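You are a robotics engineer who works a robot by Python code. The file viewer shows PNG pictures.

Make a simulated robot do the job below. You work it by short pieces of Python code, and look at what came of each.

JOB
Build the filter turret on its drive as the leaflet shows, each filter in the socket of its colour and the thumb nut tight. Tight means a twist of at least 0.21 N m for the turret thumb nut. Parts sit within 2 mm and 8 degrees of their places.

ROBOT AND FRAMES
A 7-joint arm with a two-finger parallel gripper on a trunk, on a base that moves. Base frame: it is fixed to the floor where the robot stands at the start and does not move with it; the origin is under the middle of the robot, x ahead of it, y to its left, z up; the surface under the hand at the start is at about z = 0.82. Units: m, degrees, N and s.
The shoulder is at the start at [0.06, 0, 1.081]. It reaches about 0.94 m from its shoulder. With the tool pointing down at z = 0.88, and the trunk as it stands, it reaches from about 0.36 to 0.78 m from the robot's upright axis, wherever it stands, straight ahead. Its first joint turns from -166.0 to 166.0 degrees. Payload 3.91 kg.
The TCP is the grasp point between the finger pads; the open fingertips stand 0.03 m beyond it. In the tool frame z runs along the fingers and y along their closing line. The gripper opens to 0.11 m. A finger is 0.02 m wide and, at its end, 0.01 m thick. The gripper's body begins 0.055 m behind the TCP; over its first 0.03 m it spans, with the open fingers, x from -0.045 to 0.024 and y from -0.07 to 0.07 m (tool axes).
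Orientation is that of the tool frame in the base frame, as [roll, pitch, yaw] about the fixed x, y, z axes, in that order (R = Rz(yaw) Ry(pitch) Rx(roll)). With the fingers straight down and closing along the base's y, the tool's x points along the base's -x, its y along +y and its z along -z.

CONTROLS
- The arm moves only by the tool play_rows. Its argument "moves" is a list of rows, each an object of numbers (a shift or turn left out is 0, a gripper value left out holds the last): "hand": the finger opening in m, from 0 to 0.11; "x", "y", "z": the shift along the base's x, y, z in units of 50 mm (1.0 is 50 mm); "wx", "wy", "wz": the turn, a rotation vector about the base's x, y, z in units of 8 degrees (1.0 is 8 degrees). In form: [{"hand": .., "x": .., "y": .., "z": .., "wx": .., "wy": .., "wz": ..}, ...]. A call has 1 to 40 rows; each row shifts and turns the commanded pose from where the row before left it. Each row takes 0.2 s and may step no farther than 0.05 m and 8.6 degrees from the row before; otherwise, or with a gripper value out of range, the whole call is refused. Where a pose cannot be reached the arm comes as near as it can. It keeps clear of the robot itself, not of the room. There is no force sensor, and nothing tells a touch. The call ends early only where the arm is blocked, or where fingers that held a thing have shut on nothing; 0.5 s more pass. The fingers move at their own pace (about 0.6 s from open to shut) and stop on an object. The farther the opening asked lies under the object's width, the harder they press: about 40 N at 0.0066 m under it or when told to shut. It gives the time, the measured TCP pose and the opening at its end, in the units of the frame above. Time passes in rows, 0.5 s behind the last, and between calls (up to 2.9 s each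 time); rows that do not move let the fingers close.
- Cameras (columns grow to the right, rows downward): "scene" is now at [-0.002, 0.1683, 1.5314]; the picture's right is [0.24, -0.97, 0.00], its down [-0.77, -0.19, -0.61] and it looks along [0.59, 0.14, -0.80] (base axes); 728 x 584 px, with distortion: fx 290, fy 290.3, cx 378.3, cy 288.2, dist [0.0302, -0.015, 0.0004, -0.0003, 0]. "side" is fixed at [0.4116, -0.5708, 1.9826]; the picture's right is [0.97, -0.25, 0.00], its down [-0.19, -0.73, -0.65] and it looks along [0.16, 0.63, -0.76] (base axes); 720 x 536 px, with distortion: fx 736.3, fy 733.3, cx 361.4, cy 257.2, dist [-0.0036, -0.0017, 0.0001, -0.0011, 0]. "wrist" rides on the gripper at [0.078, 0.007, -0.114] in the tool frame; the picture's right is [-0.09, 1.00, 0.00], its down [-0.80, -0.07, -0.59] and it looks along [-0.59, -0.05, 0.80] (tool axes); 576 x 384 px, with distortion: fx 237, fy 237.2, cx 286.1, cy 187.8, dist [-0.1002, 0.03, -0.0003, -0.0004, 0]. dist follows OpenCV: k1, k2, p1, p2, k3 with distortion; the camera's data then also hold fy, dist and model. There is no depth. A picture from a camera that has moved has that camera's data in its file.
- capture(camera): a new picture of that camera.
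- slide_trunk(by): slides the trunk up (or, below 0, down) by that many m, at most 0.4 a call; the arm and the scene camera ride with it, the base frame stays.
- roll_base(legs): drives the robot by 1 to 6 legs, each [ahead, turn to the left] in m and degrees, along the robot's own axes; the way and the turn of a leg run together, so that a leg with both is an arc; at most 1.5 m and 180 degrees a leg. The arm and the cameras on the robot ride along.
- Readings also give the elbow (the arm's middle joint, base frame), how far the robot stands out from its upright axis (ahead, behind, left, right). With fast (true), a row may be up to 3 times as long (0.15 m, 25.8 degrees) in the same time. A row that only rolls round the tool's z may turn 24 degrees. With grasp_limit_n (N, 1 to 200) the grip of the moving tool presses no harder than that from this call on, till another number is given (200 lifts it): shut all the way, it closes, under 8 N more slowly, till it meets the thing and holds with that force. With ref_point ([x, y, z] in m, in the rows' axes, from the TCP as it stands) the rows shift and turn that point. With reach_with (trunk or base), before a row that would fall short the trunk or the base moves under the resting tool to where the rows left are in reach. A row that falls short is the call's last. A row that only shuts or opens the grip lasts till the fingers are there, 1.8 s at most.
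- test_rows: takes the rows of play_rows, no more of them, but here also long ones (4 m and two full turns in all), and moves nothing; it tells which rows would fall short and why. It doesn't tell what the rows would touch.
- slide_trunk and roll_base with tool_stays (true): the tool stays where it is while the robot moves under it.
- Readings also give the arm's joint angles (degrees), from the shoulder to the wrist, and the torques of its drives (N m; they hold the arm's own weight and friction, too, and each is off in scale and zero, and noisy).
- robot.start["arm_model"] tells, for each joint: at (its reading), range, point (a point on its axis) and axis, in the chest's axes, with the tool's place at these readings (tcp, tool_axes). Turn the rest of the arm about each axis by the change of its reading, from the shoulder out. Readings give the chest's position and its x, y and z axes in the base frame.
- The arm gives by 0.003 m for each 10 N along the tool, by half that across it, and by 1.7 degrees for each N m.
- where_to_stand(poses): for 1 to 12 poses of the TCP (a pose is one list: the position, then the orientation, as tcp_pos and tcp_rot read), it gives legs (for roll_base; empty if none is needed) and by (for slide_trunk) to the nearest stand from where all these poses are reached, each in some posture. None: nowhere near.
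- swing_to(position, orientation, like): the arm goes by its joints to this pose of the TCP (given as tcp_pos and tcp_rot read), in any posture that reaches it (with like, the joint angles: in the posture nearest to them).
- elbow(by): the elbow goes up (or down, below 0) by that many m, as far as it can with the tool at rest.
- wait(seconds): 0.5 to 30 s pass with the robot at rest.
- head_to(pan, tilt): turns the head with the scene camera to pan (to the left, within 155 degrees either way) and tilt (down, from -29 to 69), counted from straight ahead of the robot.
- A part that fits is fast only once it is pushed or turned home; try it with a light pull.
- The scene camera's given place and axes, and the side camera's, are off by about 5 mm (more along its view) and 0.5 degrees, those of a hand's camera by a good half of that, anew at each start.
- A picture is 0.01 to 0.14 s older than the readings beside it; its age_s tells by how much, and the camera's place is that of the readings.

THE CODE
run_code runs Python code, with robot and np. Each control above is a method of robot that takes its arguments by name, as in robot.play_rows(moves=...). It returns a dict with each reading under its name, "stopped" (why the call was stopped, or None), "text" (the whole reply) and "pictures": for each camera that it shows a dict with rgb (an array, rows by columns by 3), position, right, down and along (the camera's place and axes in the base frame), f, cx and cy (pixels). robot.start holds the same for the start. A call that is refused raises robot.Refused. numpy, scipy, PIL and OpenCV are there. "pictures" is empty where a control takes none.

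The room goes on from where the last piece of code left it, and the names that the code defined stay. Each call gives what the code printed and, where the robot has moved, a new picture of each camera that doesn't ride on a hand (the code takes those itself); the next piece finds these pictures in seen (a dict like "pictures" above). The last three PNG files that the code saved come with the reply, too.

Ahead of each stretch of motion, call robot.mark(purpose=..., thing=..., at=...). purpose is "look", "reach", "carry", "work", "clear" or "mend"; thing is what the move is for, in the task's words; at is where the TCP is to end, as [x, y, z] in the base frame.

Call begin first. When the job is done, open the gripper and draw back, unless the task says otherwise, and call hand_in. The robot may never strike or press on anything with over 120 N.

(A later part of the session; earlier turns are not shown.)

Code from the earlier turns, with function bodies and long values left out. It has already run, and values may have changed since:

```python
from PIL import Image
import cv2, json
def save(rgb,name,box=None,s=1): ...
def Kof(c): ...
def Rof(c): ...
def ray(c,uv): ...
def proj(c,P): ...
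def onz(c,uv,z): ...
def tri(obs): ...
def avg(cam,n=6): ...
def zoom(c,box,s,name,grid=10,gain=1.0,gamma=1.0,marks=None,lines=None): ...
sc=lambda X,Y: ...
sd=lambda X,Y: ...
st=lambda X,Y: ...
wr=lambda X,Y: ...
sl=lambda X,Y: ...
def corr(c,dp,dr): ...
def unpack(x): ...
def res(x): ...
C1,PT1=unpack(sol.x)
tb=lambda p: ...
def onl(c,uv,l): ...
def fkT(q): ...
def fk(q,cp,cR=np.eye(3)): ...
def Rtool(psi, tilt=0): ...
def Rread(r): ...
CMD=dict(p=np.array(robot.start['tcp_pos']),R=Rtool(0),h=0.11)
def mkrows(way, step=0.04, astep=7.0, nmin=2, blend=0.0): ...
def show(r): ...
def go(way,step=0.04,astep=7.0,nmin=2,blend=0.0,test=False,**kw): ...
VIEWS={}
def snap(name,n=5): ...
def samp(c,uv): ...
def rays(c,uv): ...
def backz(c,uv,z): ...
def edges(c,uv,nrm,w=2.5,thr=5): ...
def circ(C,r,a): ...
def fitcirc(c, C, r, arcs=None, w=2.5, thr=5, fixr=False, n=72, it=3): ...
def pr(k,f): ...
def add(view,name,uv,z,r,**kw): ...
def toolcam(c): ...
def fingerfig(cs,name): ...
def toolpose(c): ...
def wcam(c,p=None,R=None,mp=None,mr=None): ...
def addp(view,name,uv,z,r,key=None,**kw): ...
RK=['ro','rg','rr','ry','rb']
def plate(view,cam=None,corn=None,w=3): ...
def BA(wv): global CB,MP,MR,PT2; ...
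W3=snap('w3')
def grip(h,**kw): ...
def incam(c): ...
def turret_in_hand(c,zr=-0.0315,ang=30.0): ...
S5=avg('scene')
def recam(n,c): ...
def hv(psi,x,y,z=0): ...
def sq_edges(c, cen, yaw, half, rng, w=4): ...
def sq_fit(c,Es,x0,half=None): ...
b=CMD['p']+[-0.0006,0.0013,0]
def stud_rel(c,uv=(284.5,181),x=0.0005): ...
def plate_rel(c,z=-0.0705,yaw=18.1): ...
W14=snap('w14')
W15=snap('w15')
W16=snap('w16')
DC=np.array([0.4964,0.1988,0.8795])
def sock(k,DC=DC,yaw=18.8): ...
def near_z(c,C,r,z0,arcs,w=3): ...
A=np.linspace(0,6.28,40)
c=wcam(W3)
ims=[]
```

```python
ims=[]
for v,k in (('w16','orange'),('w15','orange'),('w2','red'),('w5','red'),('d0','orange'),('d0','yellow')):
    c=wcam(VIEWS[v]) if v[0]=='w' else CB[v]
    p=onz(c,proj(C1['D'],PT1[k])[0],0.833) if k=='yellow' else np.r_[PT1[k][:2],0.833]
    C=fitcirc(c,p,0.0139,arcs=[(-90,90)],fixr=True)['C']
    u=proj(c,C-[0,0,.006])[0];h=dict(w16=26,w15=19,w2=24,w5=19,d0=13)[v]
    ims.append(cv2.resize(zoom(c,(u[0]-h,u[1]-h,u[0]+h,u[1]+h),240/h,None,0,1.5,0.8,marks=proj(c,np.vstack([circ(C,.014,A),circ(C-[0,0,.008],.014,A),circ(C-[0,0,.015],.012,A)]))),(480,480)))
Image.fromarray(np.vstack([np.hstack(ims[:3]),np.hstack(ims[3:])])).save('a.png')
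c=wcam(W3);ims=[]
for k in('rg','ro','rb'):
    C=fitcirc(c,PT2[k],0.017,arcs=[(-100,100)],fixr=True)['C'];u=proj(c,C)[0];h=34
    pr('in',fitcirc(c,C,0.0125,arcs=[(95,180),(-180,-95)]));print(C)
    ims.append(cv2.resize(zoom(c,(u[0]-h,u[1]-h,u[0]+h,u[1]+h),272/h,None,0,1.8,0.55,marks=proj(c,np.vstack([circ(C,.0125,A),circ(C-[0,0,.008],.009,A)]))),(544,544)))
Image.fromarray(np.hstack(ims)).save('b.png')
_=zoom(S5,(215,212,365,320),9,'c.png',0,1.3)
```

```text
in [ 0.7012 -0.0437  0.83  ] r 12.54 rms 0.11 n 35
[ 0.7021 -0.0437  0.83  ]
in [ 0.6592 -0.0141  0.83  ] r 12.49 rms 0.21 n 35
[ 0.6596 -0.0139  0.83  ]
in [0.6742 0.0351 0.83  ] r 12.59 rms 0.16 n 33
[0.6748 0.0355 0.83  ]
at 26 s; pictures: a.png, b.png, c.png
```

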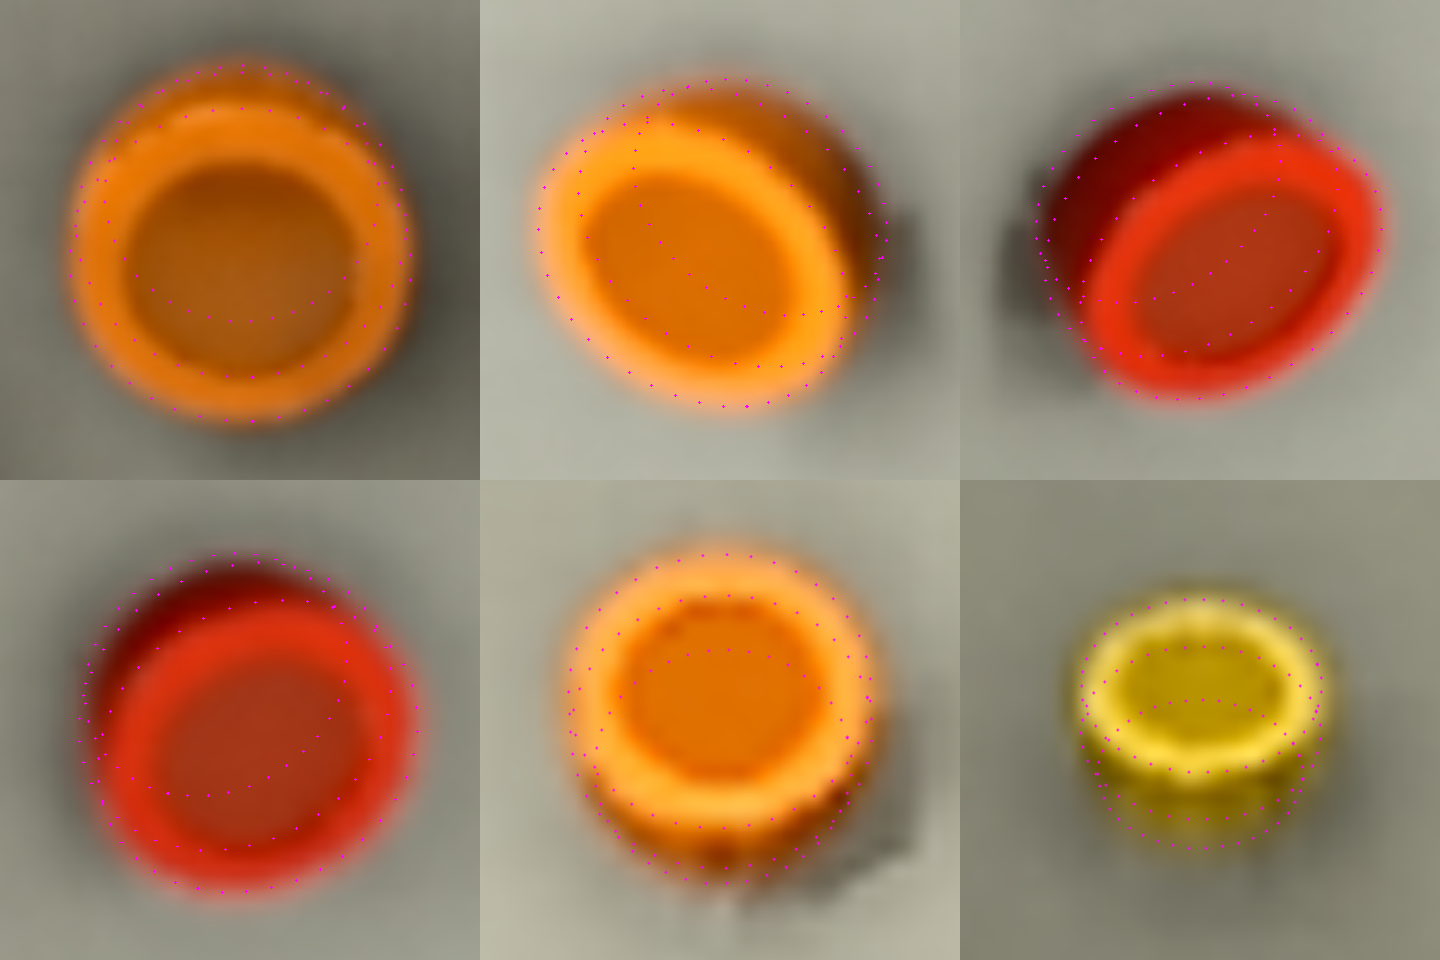

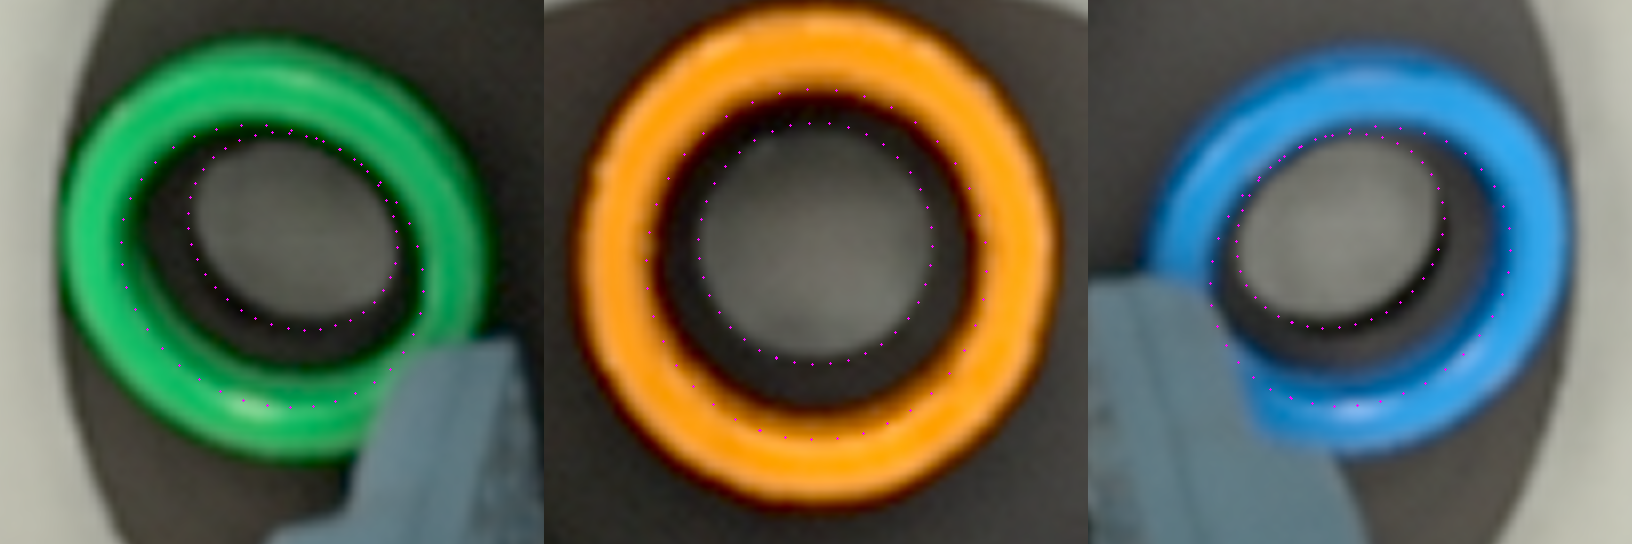

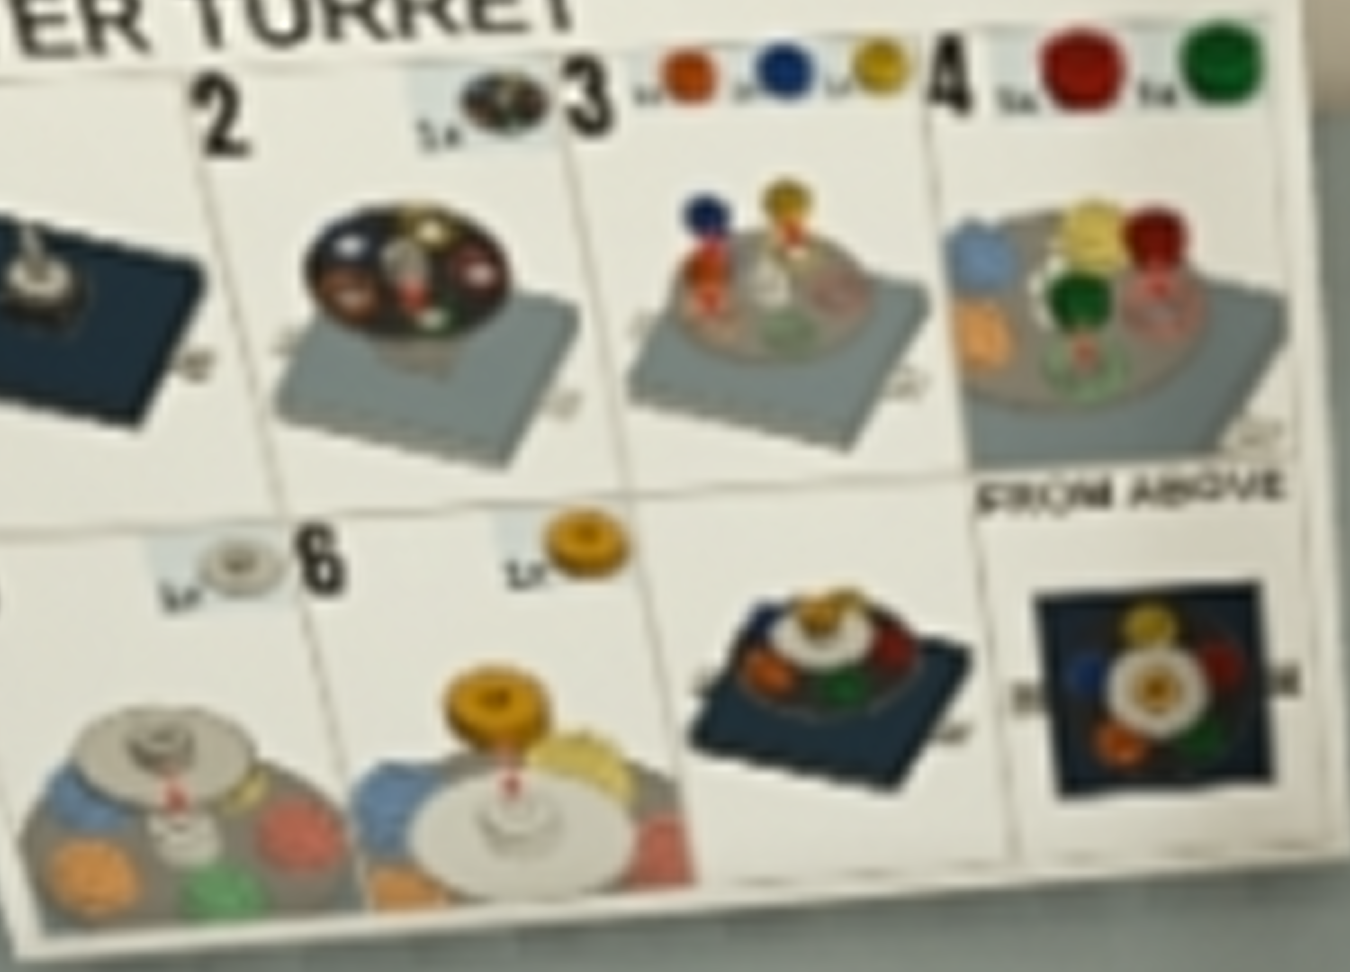

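```python
def filt_in_hand(c,z=-0.0195,t=None):
    t=t or incam(c);f=fitcirc(t,[0,0,z],0.0139,arcs=[(-65,65)],fixr=True,w=3);g=fitcirc(t,f['C'],0.0098,w=2,thr=3);pr('head',f);pr('glass',g);return g['C']
r=go([((0.5280,0.0138,0.8525),None,0.038)],step=0.015)
W17=snap('w17');filt_in_hand(W17)
r=robot.play_rows(moves=[dict(hand=0.0),dict()]);CMD['h']=0;show(r)
W18=snap('w18');filt_in_hand(W18);print(toolpose(W18)[0])
assert 0.023<r['opening']<0.029
robot.mark(purpose='carry',thing='orange filter',at=[0.4543,0.2118,0.91])
r=go([((0.527,0.018,0.90),None,None),((0.505,0.075,0.95),None,None),((0.45,0.17,0.955),None,None),((0.4543,0.2118,0.945),None,None),((0.4543,0.2118,0.930),None,None)],step=0.022,blend=1.2)
W19=snap('w19');filt_in_hand(W19)
_=zoom(W19,(190,60,390,220),6,'a.png',20,1.3,0.9)
```

```text
t 27.4 stop None tcp [0.5283, 0.0138, 0.8524] [-180.0, 0.0, -179.1] open 0.038 | err mm [ 0.3  0.  -0.1] deg [-0.  -0.   0.2]
   q [-9.0, 39.8, -9.1, 112.7, 12.3, 28.3, -9.7] tau [0.07, -19.66, -0.34, -4.47, -0.02, 0.09, 0.04] chest [0.0006, 0.0007, 1.0797]
   cam in tool [ 0.0769  0.007  -0.1129] [-0.0902  0.0005 -0.5924]
head [ 0.0002  0.0001 -0.0195] r 13.90 rms 0.26 n 26
glass [ 0.0004  0.0002 -0.0195] r 9.83 rms 0.16 n 72
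t 28.1 stop None tcp [0.5284, 0.0139, 0.8522] [-179.9, 0.0, -179.1] open 0.0263 | err mm [ 0.4  0.1 -0.3] deg [-0.1 -0.   0.2]
   q [-9.0, 39.8, -9.1, 112.7, 12.3, 28.3, -9.7] tau [0.0, -19.56, -0.65, -4.59, -0.04, 0.12, 0.03] chest [0.0006, 0.0007, 1.0797]
   cam in tool [ 0.0769  0.0068 -0.113 ] [-0.0902 -0.0011 -0.5924]
head [ 0.0003  0.     -0.0195] r 13.90 rms 0.32 n 27
glass [ 0.0004  0.0001 -0.0195] r 9.83 rms 0.16 n 70
[0.5289 0.0135 0.8519]
t 31.7 stop None tcp [0.4526, 0.2121, 0.9295] [-179.9, 0.0, -179.0] open 0.0263 | err mm [-1.7  0.3 -0.5] deg [-0.1 -0.   0.3]
   q [-37.6, 28.5, -11.3, 116.3, 9.0, 36.0, 19.5] tau [0.08, -17.46, -0.61, -5.67, 0.0, 0.2, 0.06] chest [0.0006, 0.0008, 1.0798]
   cam in tool [ 0.0766  0.0076 -0.1127] [-0.0895 -0.0006 -0.5919]
head [ 0.0005  0.0002 -0.0195] r 13.90 rms 0.30 n 27
glass [ 0.0005 -0.0001 -0.0195] r 9.89 rms 0.17 n 59
at 32 s; pictures: scene, side, a.png
```

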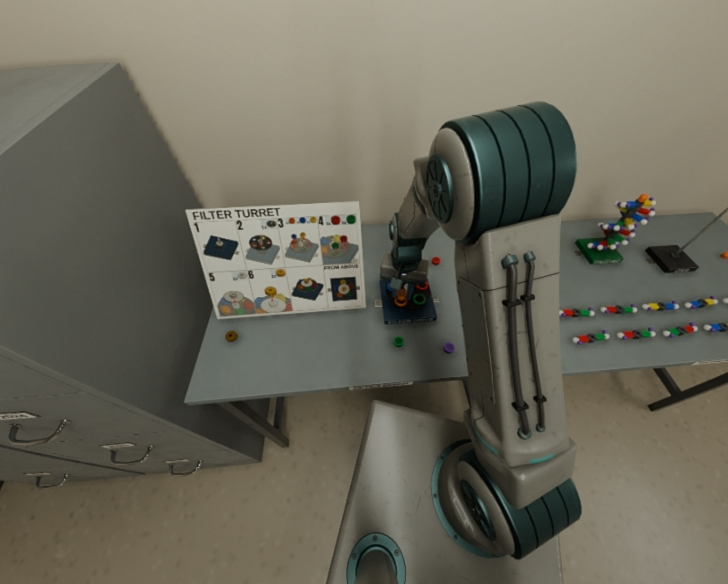

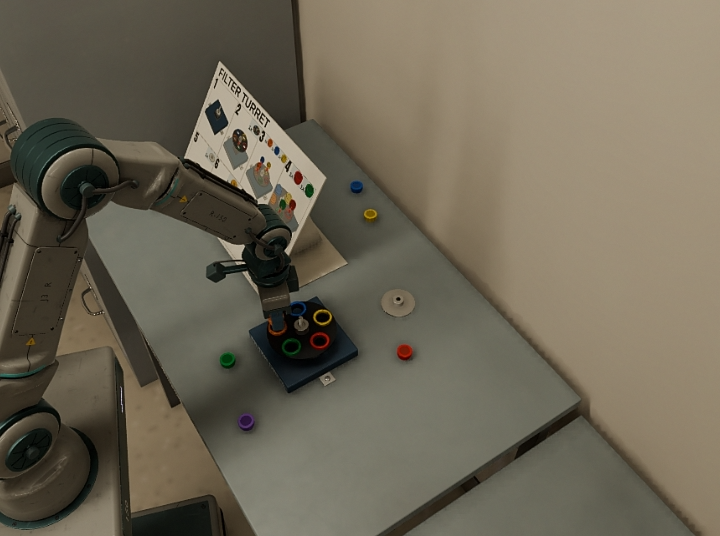

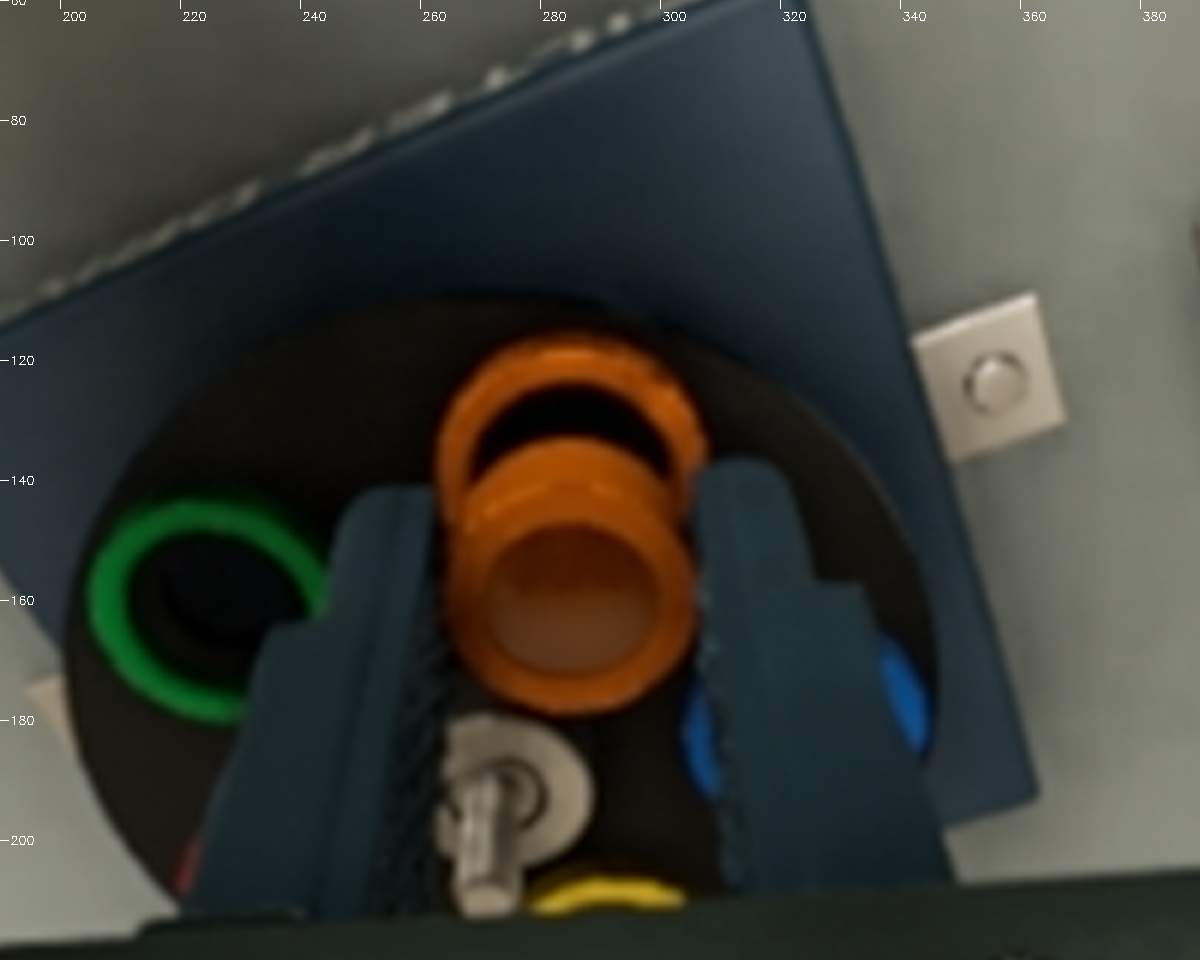

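```python
def psi_of(R): return np.degrees(np.arctan2(-R[0,1],R[1,1]))
def plate_abs(c,DC,yaw=18.8,rng=None,w=4):
    cen=DC-[0,0,0.0416];Es=sq_edges(c,cen,yaw,0.075,rng or [[(-.93,.95)]]*4,w)
    x,m=sq_fit(c,Es,[cen[0],cen[1],yaw,cen[2],0.075],half=0.075)
    Es=sq_edges(c,np.array([x[0],x[1],x[3]]),x[2],0.075,rng or [[(-.93,.95)]]*4,1.5);x,m=sq_fit(c,Es,x,half=0.075)
    print('plate',x[:2],'yaw %.2f ring z %.4f med %.2f'%(x[2],x[3]+0.0416,m),[(i,len(e)) for i,e in Es]);return x
def socket_rel(v,k,DC,yaw=18.8,w=3):
    c=wcam(v);p,R=toolpose(v);s=sock(k,DC,yaw)
    f=fitcirc(c,s-[0,0,0.0011],0.0125,arcs=[(112,180),(-180,-112)],fixr=True,w=w);pr(k+' inner',f)
    g=fitcirc(c,f['C']-[0,0,0.003],0.017,arcs=[(100,180),(-180,-100)],fixr=True);pr(k+' outer',g)
    print('tool',p,'cmd',v['cp']);return f['C']
s=socket_rel(W19,'ro',DC);x=plate_abs(wcam(W19),DC);print(sock('ro',np.r_[x[:2],0.8795],x[2]))
pr('rg',fitcirc(wcam(W19),sock('rg'),0.017,arcs=[(-100,40)],fixr=True))
```

```text
ro inner [0.453  0.2122 0.8784] r 12.50 rms 0.13 n 27
ro outer [0.4532 0.2122 0.8754] r 17.00 rms 0.21 n 24
tool [0.4532 0.2121 0.9291] cmd [0.4543 0.2118 0.93  ]
plate [0.4956 0.1983] yaw 18.98 ring z 0.8791 med 0.08 [(0, 46), (1, 20), (2, 11), (3, 47)]
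[0.4535 0.2112 0.8795]
rg [0.4697 0.1632 0.8795] r 17.00 rms 0.13 n 27
at 32 s; pictures: none, as the robot has not moved
```

```python
b=CMD['p']+[-0.0003,0,0]
r=go([((b[0],b[1],0.9085),None,None)],step=0.005)
W20=snap('w20');filt_in_hand(W20);print(toolpose(W20)[0]);x=plate_abs(wcam(W20),DC)
_=zoom(W20,(235,110,335,200),10,'a.png',10,1.5,0.8)
D20=recam('d0',avg('side'));_=zoom(D20,(255,290,345,365),12,'b.png',10,1.6,0.8)
```

```text
t 33.3 stop None tcp [0.4537, 0.2122, 0.9107] [-179.9, 0.1, -179.2] open 0.0263 | err mm [-0.3  0.4  2.2] deg [-0.1 -0.1  0.1]
   q [-37.1, 30.8, -10.6, 116.6, 9.6, 33.2, 19.1] tau [-0.9, -16.5, -0.32, -3.54, -0.06, 0.5, 0.1] chest [0.0005, 0.0008, 1.0799]
   cam in tool [ 0.0769  0.0073 -0.1121] [-0.0872  0.0012 -0.5927]
head [ 0.0006 -0.0001 -0.0195] r 13.90 rms 0.23 n 24
glass [ 0.0005 -0.     -0.0195] r 9.88 rms 0.17 n 60
[0.4542 0.212  0.91  ]
plate [0.4962 0.1974] yaw 18.90 ring z 0.8795 med 0.10 [(0, 46), (1, 20), (2, 19), (3, 47)]
at 33 s; pictures: scene, side, a.png, b.png
```

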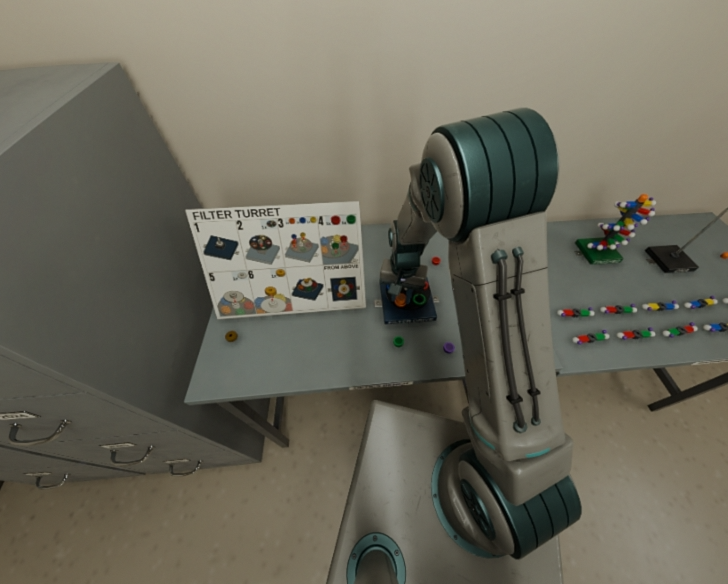

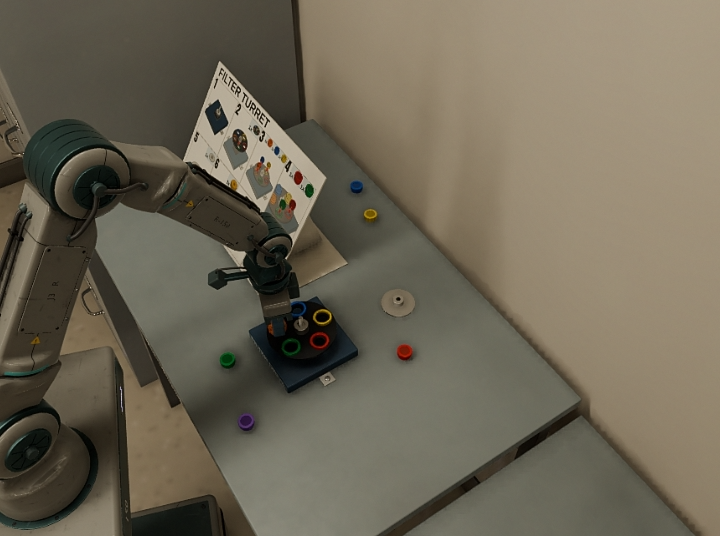

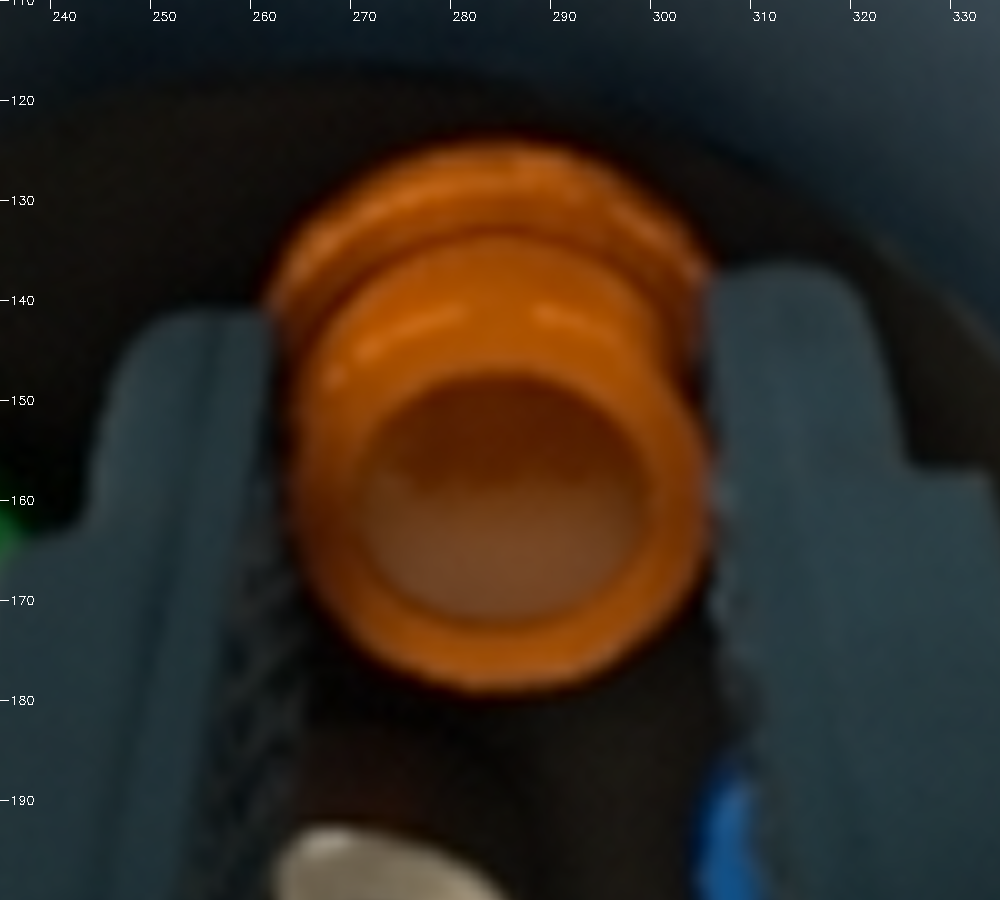

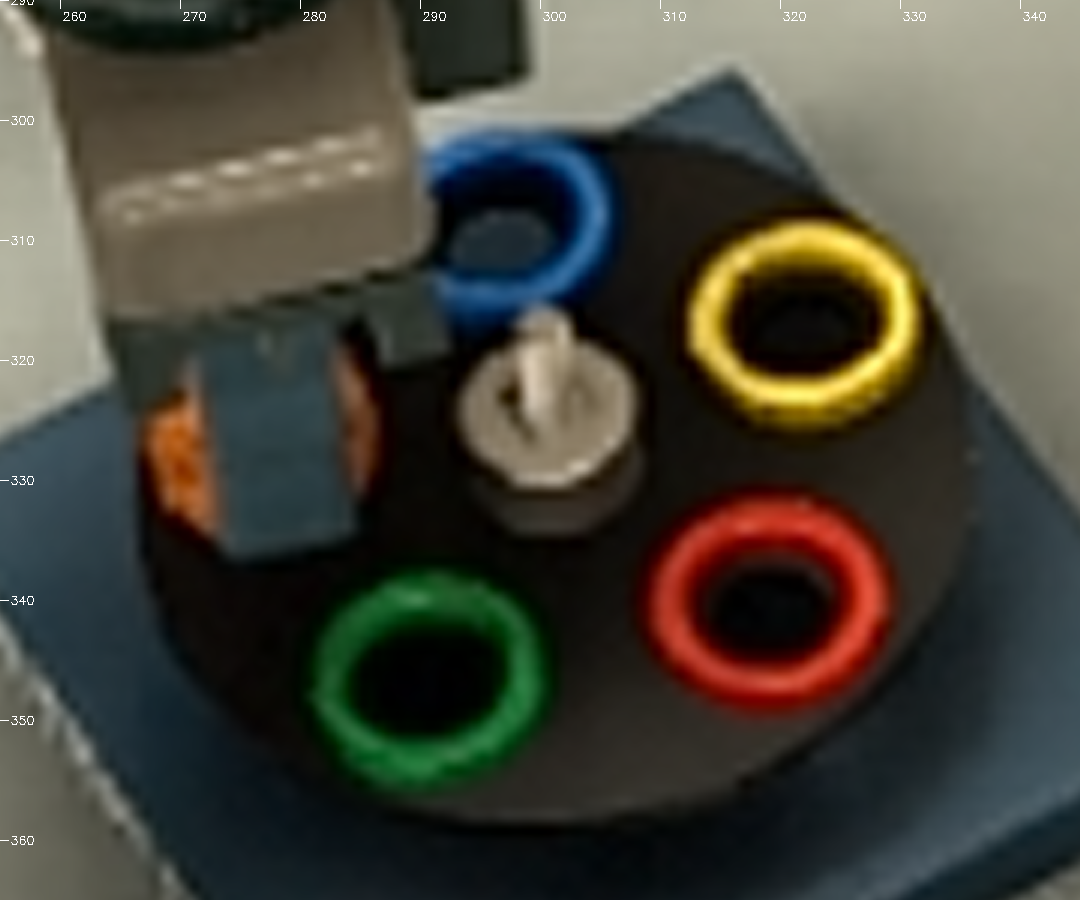

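```python
robot.mark(purpose='work',thing='orange filter',at=[b[0],b[1],0.912])
r=robot.play_rows(moves=[dict(hand=0.035,z=0.03),dict(),dict(z=0.07)]);CMD['h']=0.035;CMD['p']=CMD['p']+[0,0,0.005];show(r)
W21=snap('w21');g=filt_in_hand(W21,z=-0.0245);print(toolpose(W21)[0]);x=plate_abs(wcam(W21),DC)
def filt_height(v,k,x,z0=0.889,off=(0,0)):
    c=wcam(v);s=sock(k,np.r_[x[:2],z0],x[2]);s[:2]+=off
    g=fitcirc(c,s,0.00985,w=2.5,thr=3);d=g['C']-c['position'];u=d[:2]/np.linalg.norm(d[:2]);t=((s[:2]-c['position'][:2])@u)/(d[:2]@u);P=c['position']+d*t
    print(k,'top over ring %.1f mm, r %.2f, side off'%((P[2]-x[3]-0.0416)*1000,g['r']*t*1000),P[:2]-s[:2],g['n'])
filt_height(W21,'ro',x);filt_height(W20,'ro',plate_abs(wcam(W20),DC),0.8905)
_=zoom(W21,(235,110,335,200),10,'a.png',10,1.5,0.8)
```

```text
t 34.3 stop None tcp [0.4542, 0.211, 0.9141] [180.0, 0.2, -179.1] open 0.0353 | err mm [ 0.2 -0.8  0.6] deg [ 0.  -0.2  0.2]
   q [-37.1, 30.4, -10.7, 116.7, 9.5, 33.5, 19.1] tau [-0.24, -17.21, -0.4, -5.29, -0.09, 0.15, 0.05] chest [0.0004, 0.0007, 1.0798]
   cam in tool [ 0.0765  0.0077 -0.1122] [-0.0871  0.0015 -0.5926]
head [ 0.0004  0.0004 -0.0245] r 13.90 rms 0.10 n 27
glass [ 0.0007  0.0005 -0.0245] r 9.81 rms 0.19 n 72
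[0.4549 0.211  0.9134]
plate [0.497  0.1975] yaw 18.96 ring z 0.8802 med 0.09 [(0, 46), (1, 20), (2, 20), (3, 47)]
ro top over ring 10.0 mm, r 9.74, side off [0.0001 0.0012] 72
plate [0.4962 0.1974] yaw 18.90 ring z 0.8795 med 0.10 [(0, 46), (1, 20), (2, 19), (3, 47)]
ro top over ring 11.8 mm, r 9.83, side off [0.0001 0.0017] 60
at 34 s; pictures: scene, side, a.png
```

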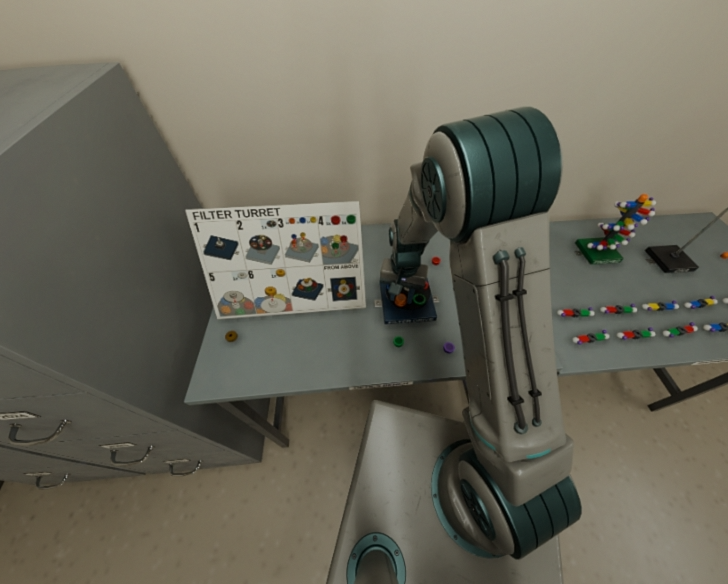

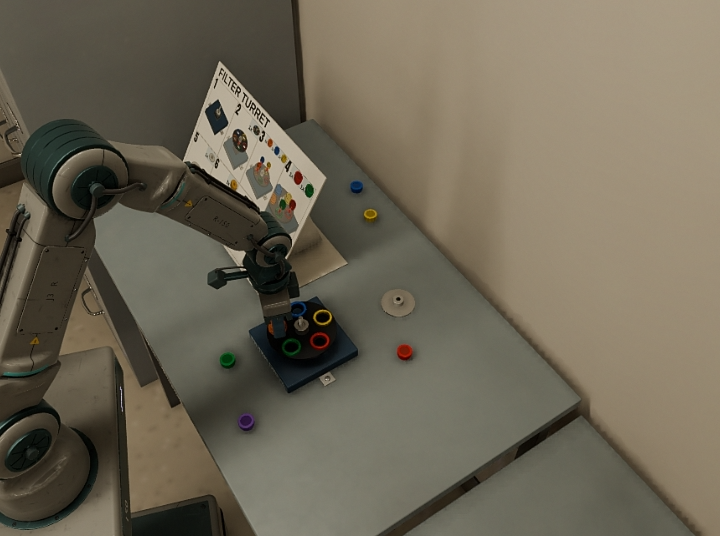

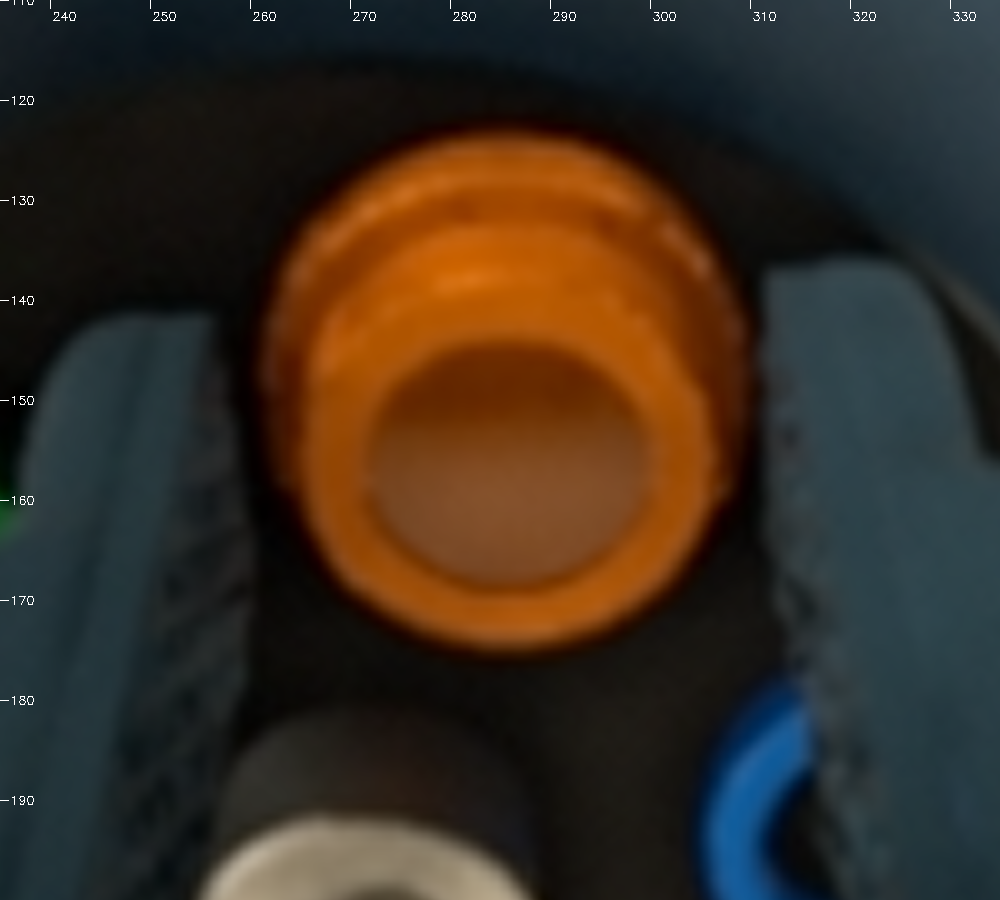

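```python
r=grip(0.0)
W22=snap('w22');filt_in_hand(W22,z=-0.024);filt_height(W22,'ro',plate_abs(wcam(W22),DC))
r=go([((b[0],b[1],0.9085),None,None)],step=0.004)
W23=snap('w23');filt_in_hand(W23,z=-0.024);filt_height(W23,'ro',plate_abs(wcam(W23),DC))
r=go([((b[0],b[1],0.9160),None,None)],step=0.005)
W24=snap('w24');filt_in_hand(W24,z=-0.024);filt_height(W24,'ro',plate_abs(wcam(W24),DC))
Image.fromarray(np.hstack([zoom(c,(250,110,320,200),8,None,10,1.5,0.8) for c in (W22,W23,W24)])).save('a.png')
```

```text
t 34.8 stop None tcp [0.4543, 0.2113, 0.914] [-180.0, 0.0, -179.1] open 0.0264 | err mm [ 0.3 -0.5  0.5] deg [-0.  -0.   0.2]
   q [-37.1, 30.5, -10.7, 116.5, 9.5, 33.8, 19.1] tau [-0.28, -17.83, -0.54, -5.12, -0.08, 0.03, 0.08] chest [0.0004, 0.0008, 1.0798]
   cam in tool [ 0.0774  0.0084 -0.1126] [-0.09   0.002 -0.591]
head [ 0.0002  0.0002 -0.024 ] r 13.90 rms 0.17 n 25
glass [ 0.0005  0.0001 -0.024 ] r 9.80 rms 0.23 n 58
plate [0.4964 0.1978] yaw 18.87 ring z 0.8803 med 0.09 [(0, 46), (1, 21), (2, 20), (3, 47)]
ro top over ring 10.0 mm, r 9.74, side off [0.0001 0.001 ] 58
t 35.5 stop None tcp [0.4545, 0.2116, 0.9109] [-179.9, 0.2, -179.1] open 0.0263 | err mm [ 0.5 -0.2  2.4] deg [-0.1 -0.2  0.2]
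   q [-37.1, 30.7, -10.6, 116.6, 9.5, 33.4, 19.1] tau [-0.21, -13.49, -0.52, -3.79, -0.18, -0.1, 0.11] chest [-0.0004, -0.0003, 1.0803]
   cam in tool [ 0.0783  0.008  -0.1133] [-0.0893 -0.001  -0.5923]
head [ 0.0004 -0.     -0.024 ] r 13.90 rms 0.10 n 24
glass [ 0.0004 -0.0001 -0.024 ] r 9.94 rms 0.25 n 58
plate [0.4968 0.1977] yaw 18.86 ring z 0.8787 med 0.10 [(0, 45), (1, 22), (2, 19), (3, 47)]
ro top over ring 7.9 mm, r 9.97, side off [0.0001 0.001 ] 57
t 36.6 stop None tcp [0.454, 0.2132, 0.9154] [-179.9, 0.0, -179.2] open 0.0263 | err mm [ 0.   1.4 -0.6] deg [-0.1 -0.   0.1]
   q [-37.2, 30.2, -10.7, 116.5, 9.4, 34.1, 19.3] tau [-0.68, -17.64, -0.7, -5.63, -0.1, 0.17, 0.08] chest [0.0001, -0.0001, 1.08]
   cam in tool [ 0.0767  0.0064 -0.1137] [-0.0864  0.0001 -0.5942]
head [ 0.0003  0.0001 -0.024 ] r 13.90 rms 0.17 n 25
glass [ 0.0003 -0.0001 -0.024 ] r 9.93 rms 0.25 n 58
plate [0.4971 0.1983] yaw 18.87 ring z 0.8800 med 0.07 [(0, 46), (1, 22), (2, 17), (3, 47)]
ro top over ring 11.4 mm, r 9.95, side off [0.0001 0.0013] 56
at 37 s; pictures: scene, side, a.png
```

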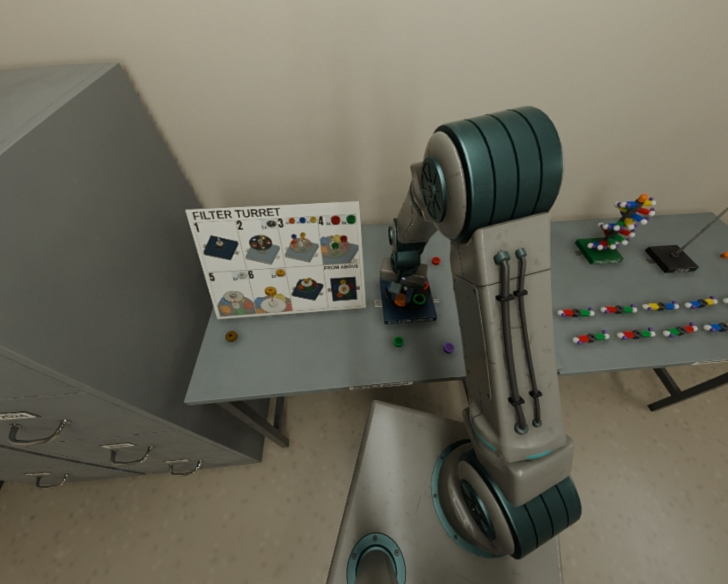

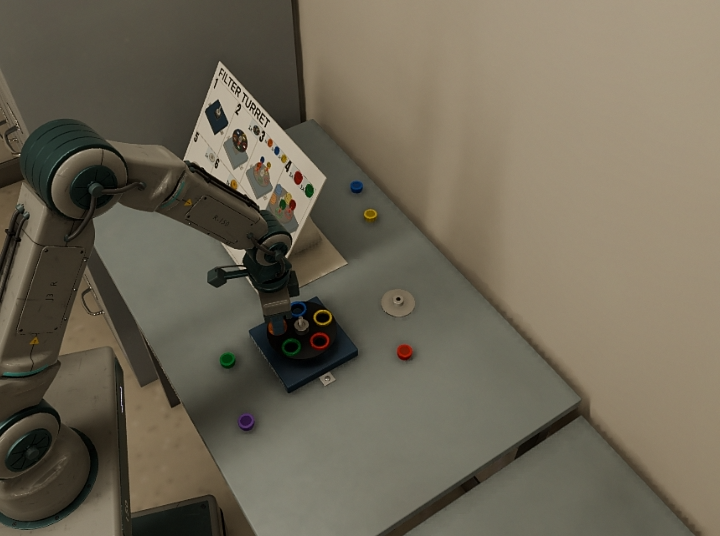

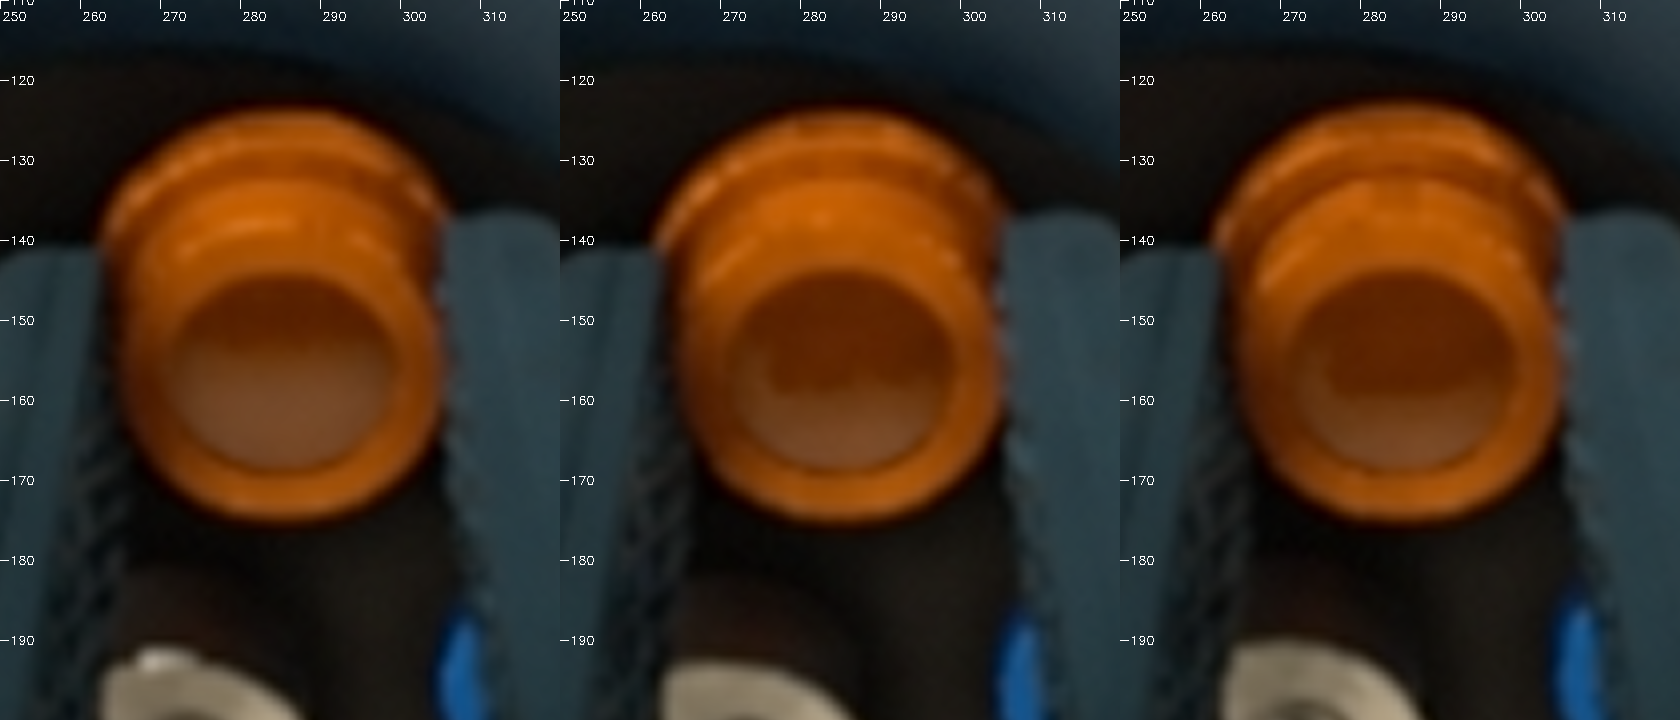

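```python
r=go([((b[0],b[1],0.9130),None,None)],step=0.005)
robot.mark(purpose='clear',thing='orange filter',at=[b[0],b[1],0.955])
r=grip(0.038)
r=go([((b[0],b[1],0.955),None,None)],step=0.03)
W25=snap('w25');x=plate_abs(wcam(W25),DC);filt_height(W25,'ro',x)
robot.mark(purpose='reach',thing='blue filter',at=[0.697,0.58,0.853])
r=robot.slide_trunk(by=0.08);CMD['p']=CMD['p']+[0,0,0.08];show(r)
W26=snap('w26');x=plate_abs(wcam(W26),DC);filt_height(W26,'ro',x)
_=zoom(W25,(190,60,390,220),6,'a.png',20,1.5,0.8)
D26=recam('d0',avg('side'));_=zoom(D26,(255,290,345,365),12,'b.png',10,1.6,0.8)
_=zoom(D26,(0,280,300,536),4,'c.png',20,1.6,0.7)
```

```text
t 37.3 stop None tcp [0.4538, 0.2129, 0.9132] [-179.9, 0.0, -179.2] open 0.0263 | err mm [-0.2  1.1  0.2] deg [-0.1 -0.   0.1]
   q [-37.1, 30.5, -10.6, 116.5, 9.5, 33.8, 19.1] tau [0.42, -17.08, -0.3, -5.13, 0.0, 0.0, 0.01] chest [0.0003, -0.0006, 1.0805]
t 37.9 stop None tcp [0.4538, 0.213, 0.9131] [-179.9, 0.0, -179.3] open 0.038 | err mm [-0.2  1.2  0.1] deg [-0.1 -0.  -0. ]
   q [-37.0, 30.5, -10.6, 116.5, 9.5, 33.8, 19.1] tau [-0.05, -17.45, -0.66, -5.15, -0.08, 0.06, 0.04] chest [0.0002, -0.0007, 1.0805]
t 39.0 stop None tcp [0.453, 0.2114, 0.9557] [-179.9, 0.1, -179.2] open 0.038 | err mm [-1.  -0.4  0.7] deg [-0.1 -0.1  0.1]
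   q [-38.1, 25.6, -11.8, 115.5, 7.8, 39.5, 20.6] tau [-0.32, -16.06, -0.43, -5.73, -0.11, 0.17, 0.07] chest [0.0001, -0.0008, 1.0805]
   cam in tool [ 0.0769  0.0089 -0.1142] [-0.087   0.0015 -0.5911]
plate [0.4965 0.1973] yaw 18.85 ring z 0.8803 med 0.10 [(0, 46), (1, 20), (2, 10), (3, 47)]
ro top over ring 9.2 mm, r 9.75, side off [0.0001 0.0011] 72
t 40.5 stop None tcp [0.4533, 0.2135, 1.0346] [-179.9, 0.0, -179.3] open 0.038 | err mm [-0.7  1.7 -0.4] deg [-0.1 -0.  -0. ]
   q [-38.8, 25.9, -12.5, 115.5, 8.4, 39.5, 20.1] tau [-0.47, -16.99, -0.76, -6.02, -0.14, 0.2, 0.1] chest [0.0008, 0.0002, 1.1606]
   cam in tool [ 0.0774  0.0055 -0.1136] [-0.0871  0.0006 -0.5918]
plate [0.4966 0.1973] yaw 18.78 ring z 0.8799 med 0.13 [(0, 47), (1, 24), (2, 25), (3, 47)]
ro top over ring 8.8 mm, r 9.59, side off [0.0001 0.0009] 72
at 41 s; pictures: scene, side, a.png, b.png, c.png
```

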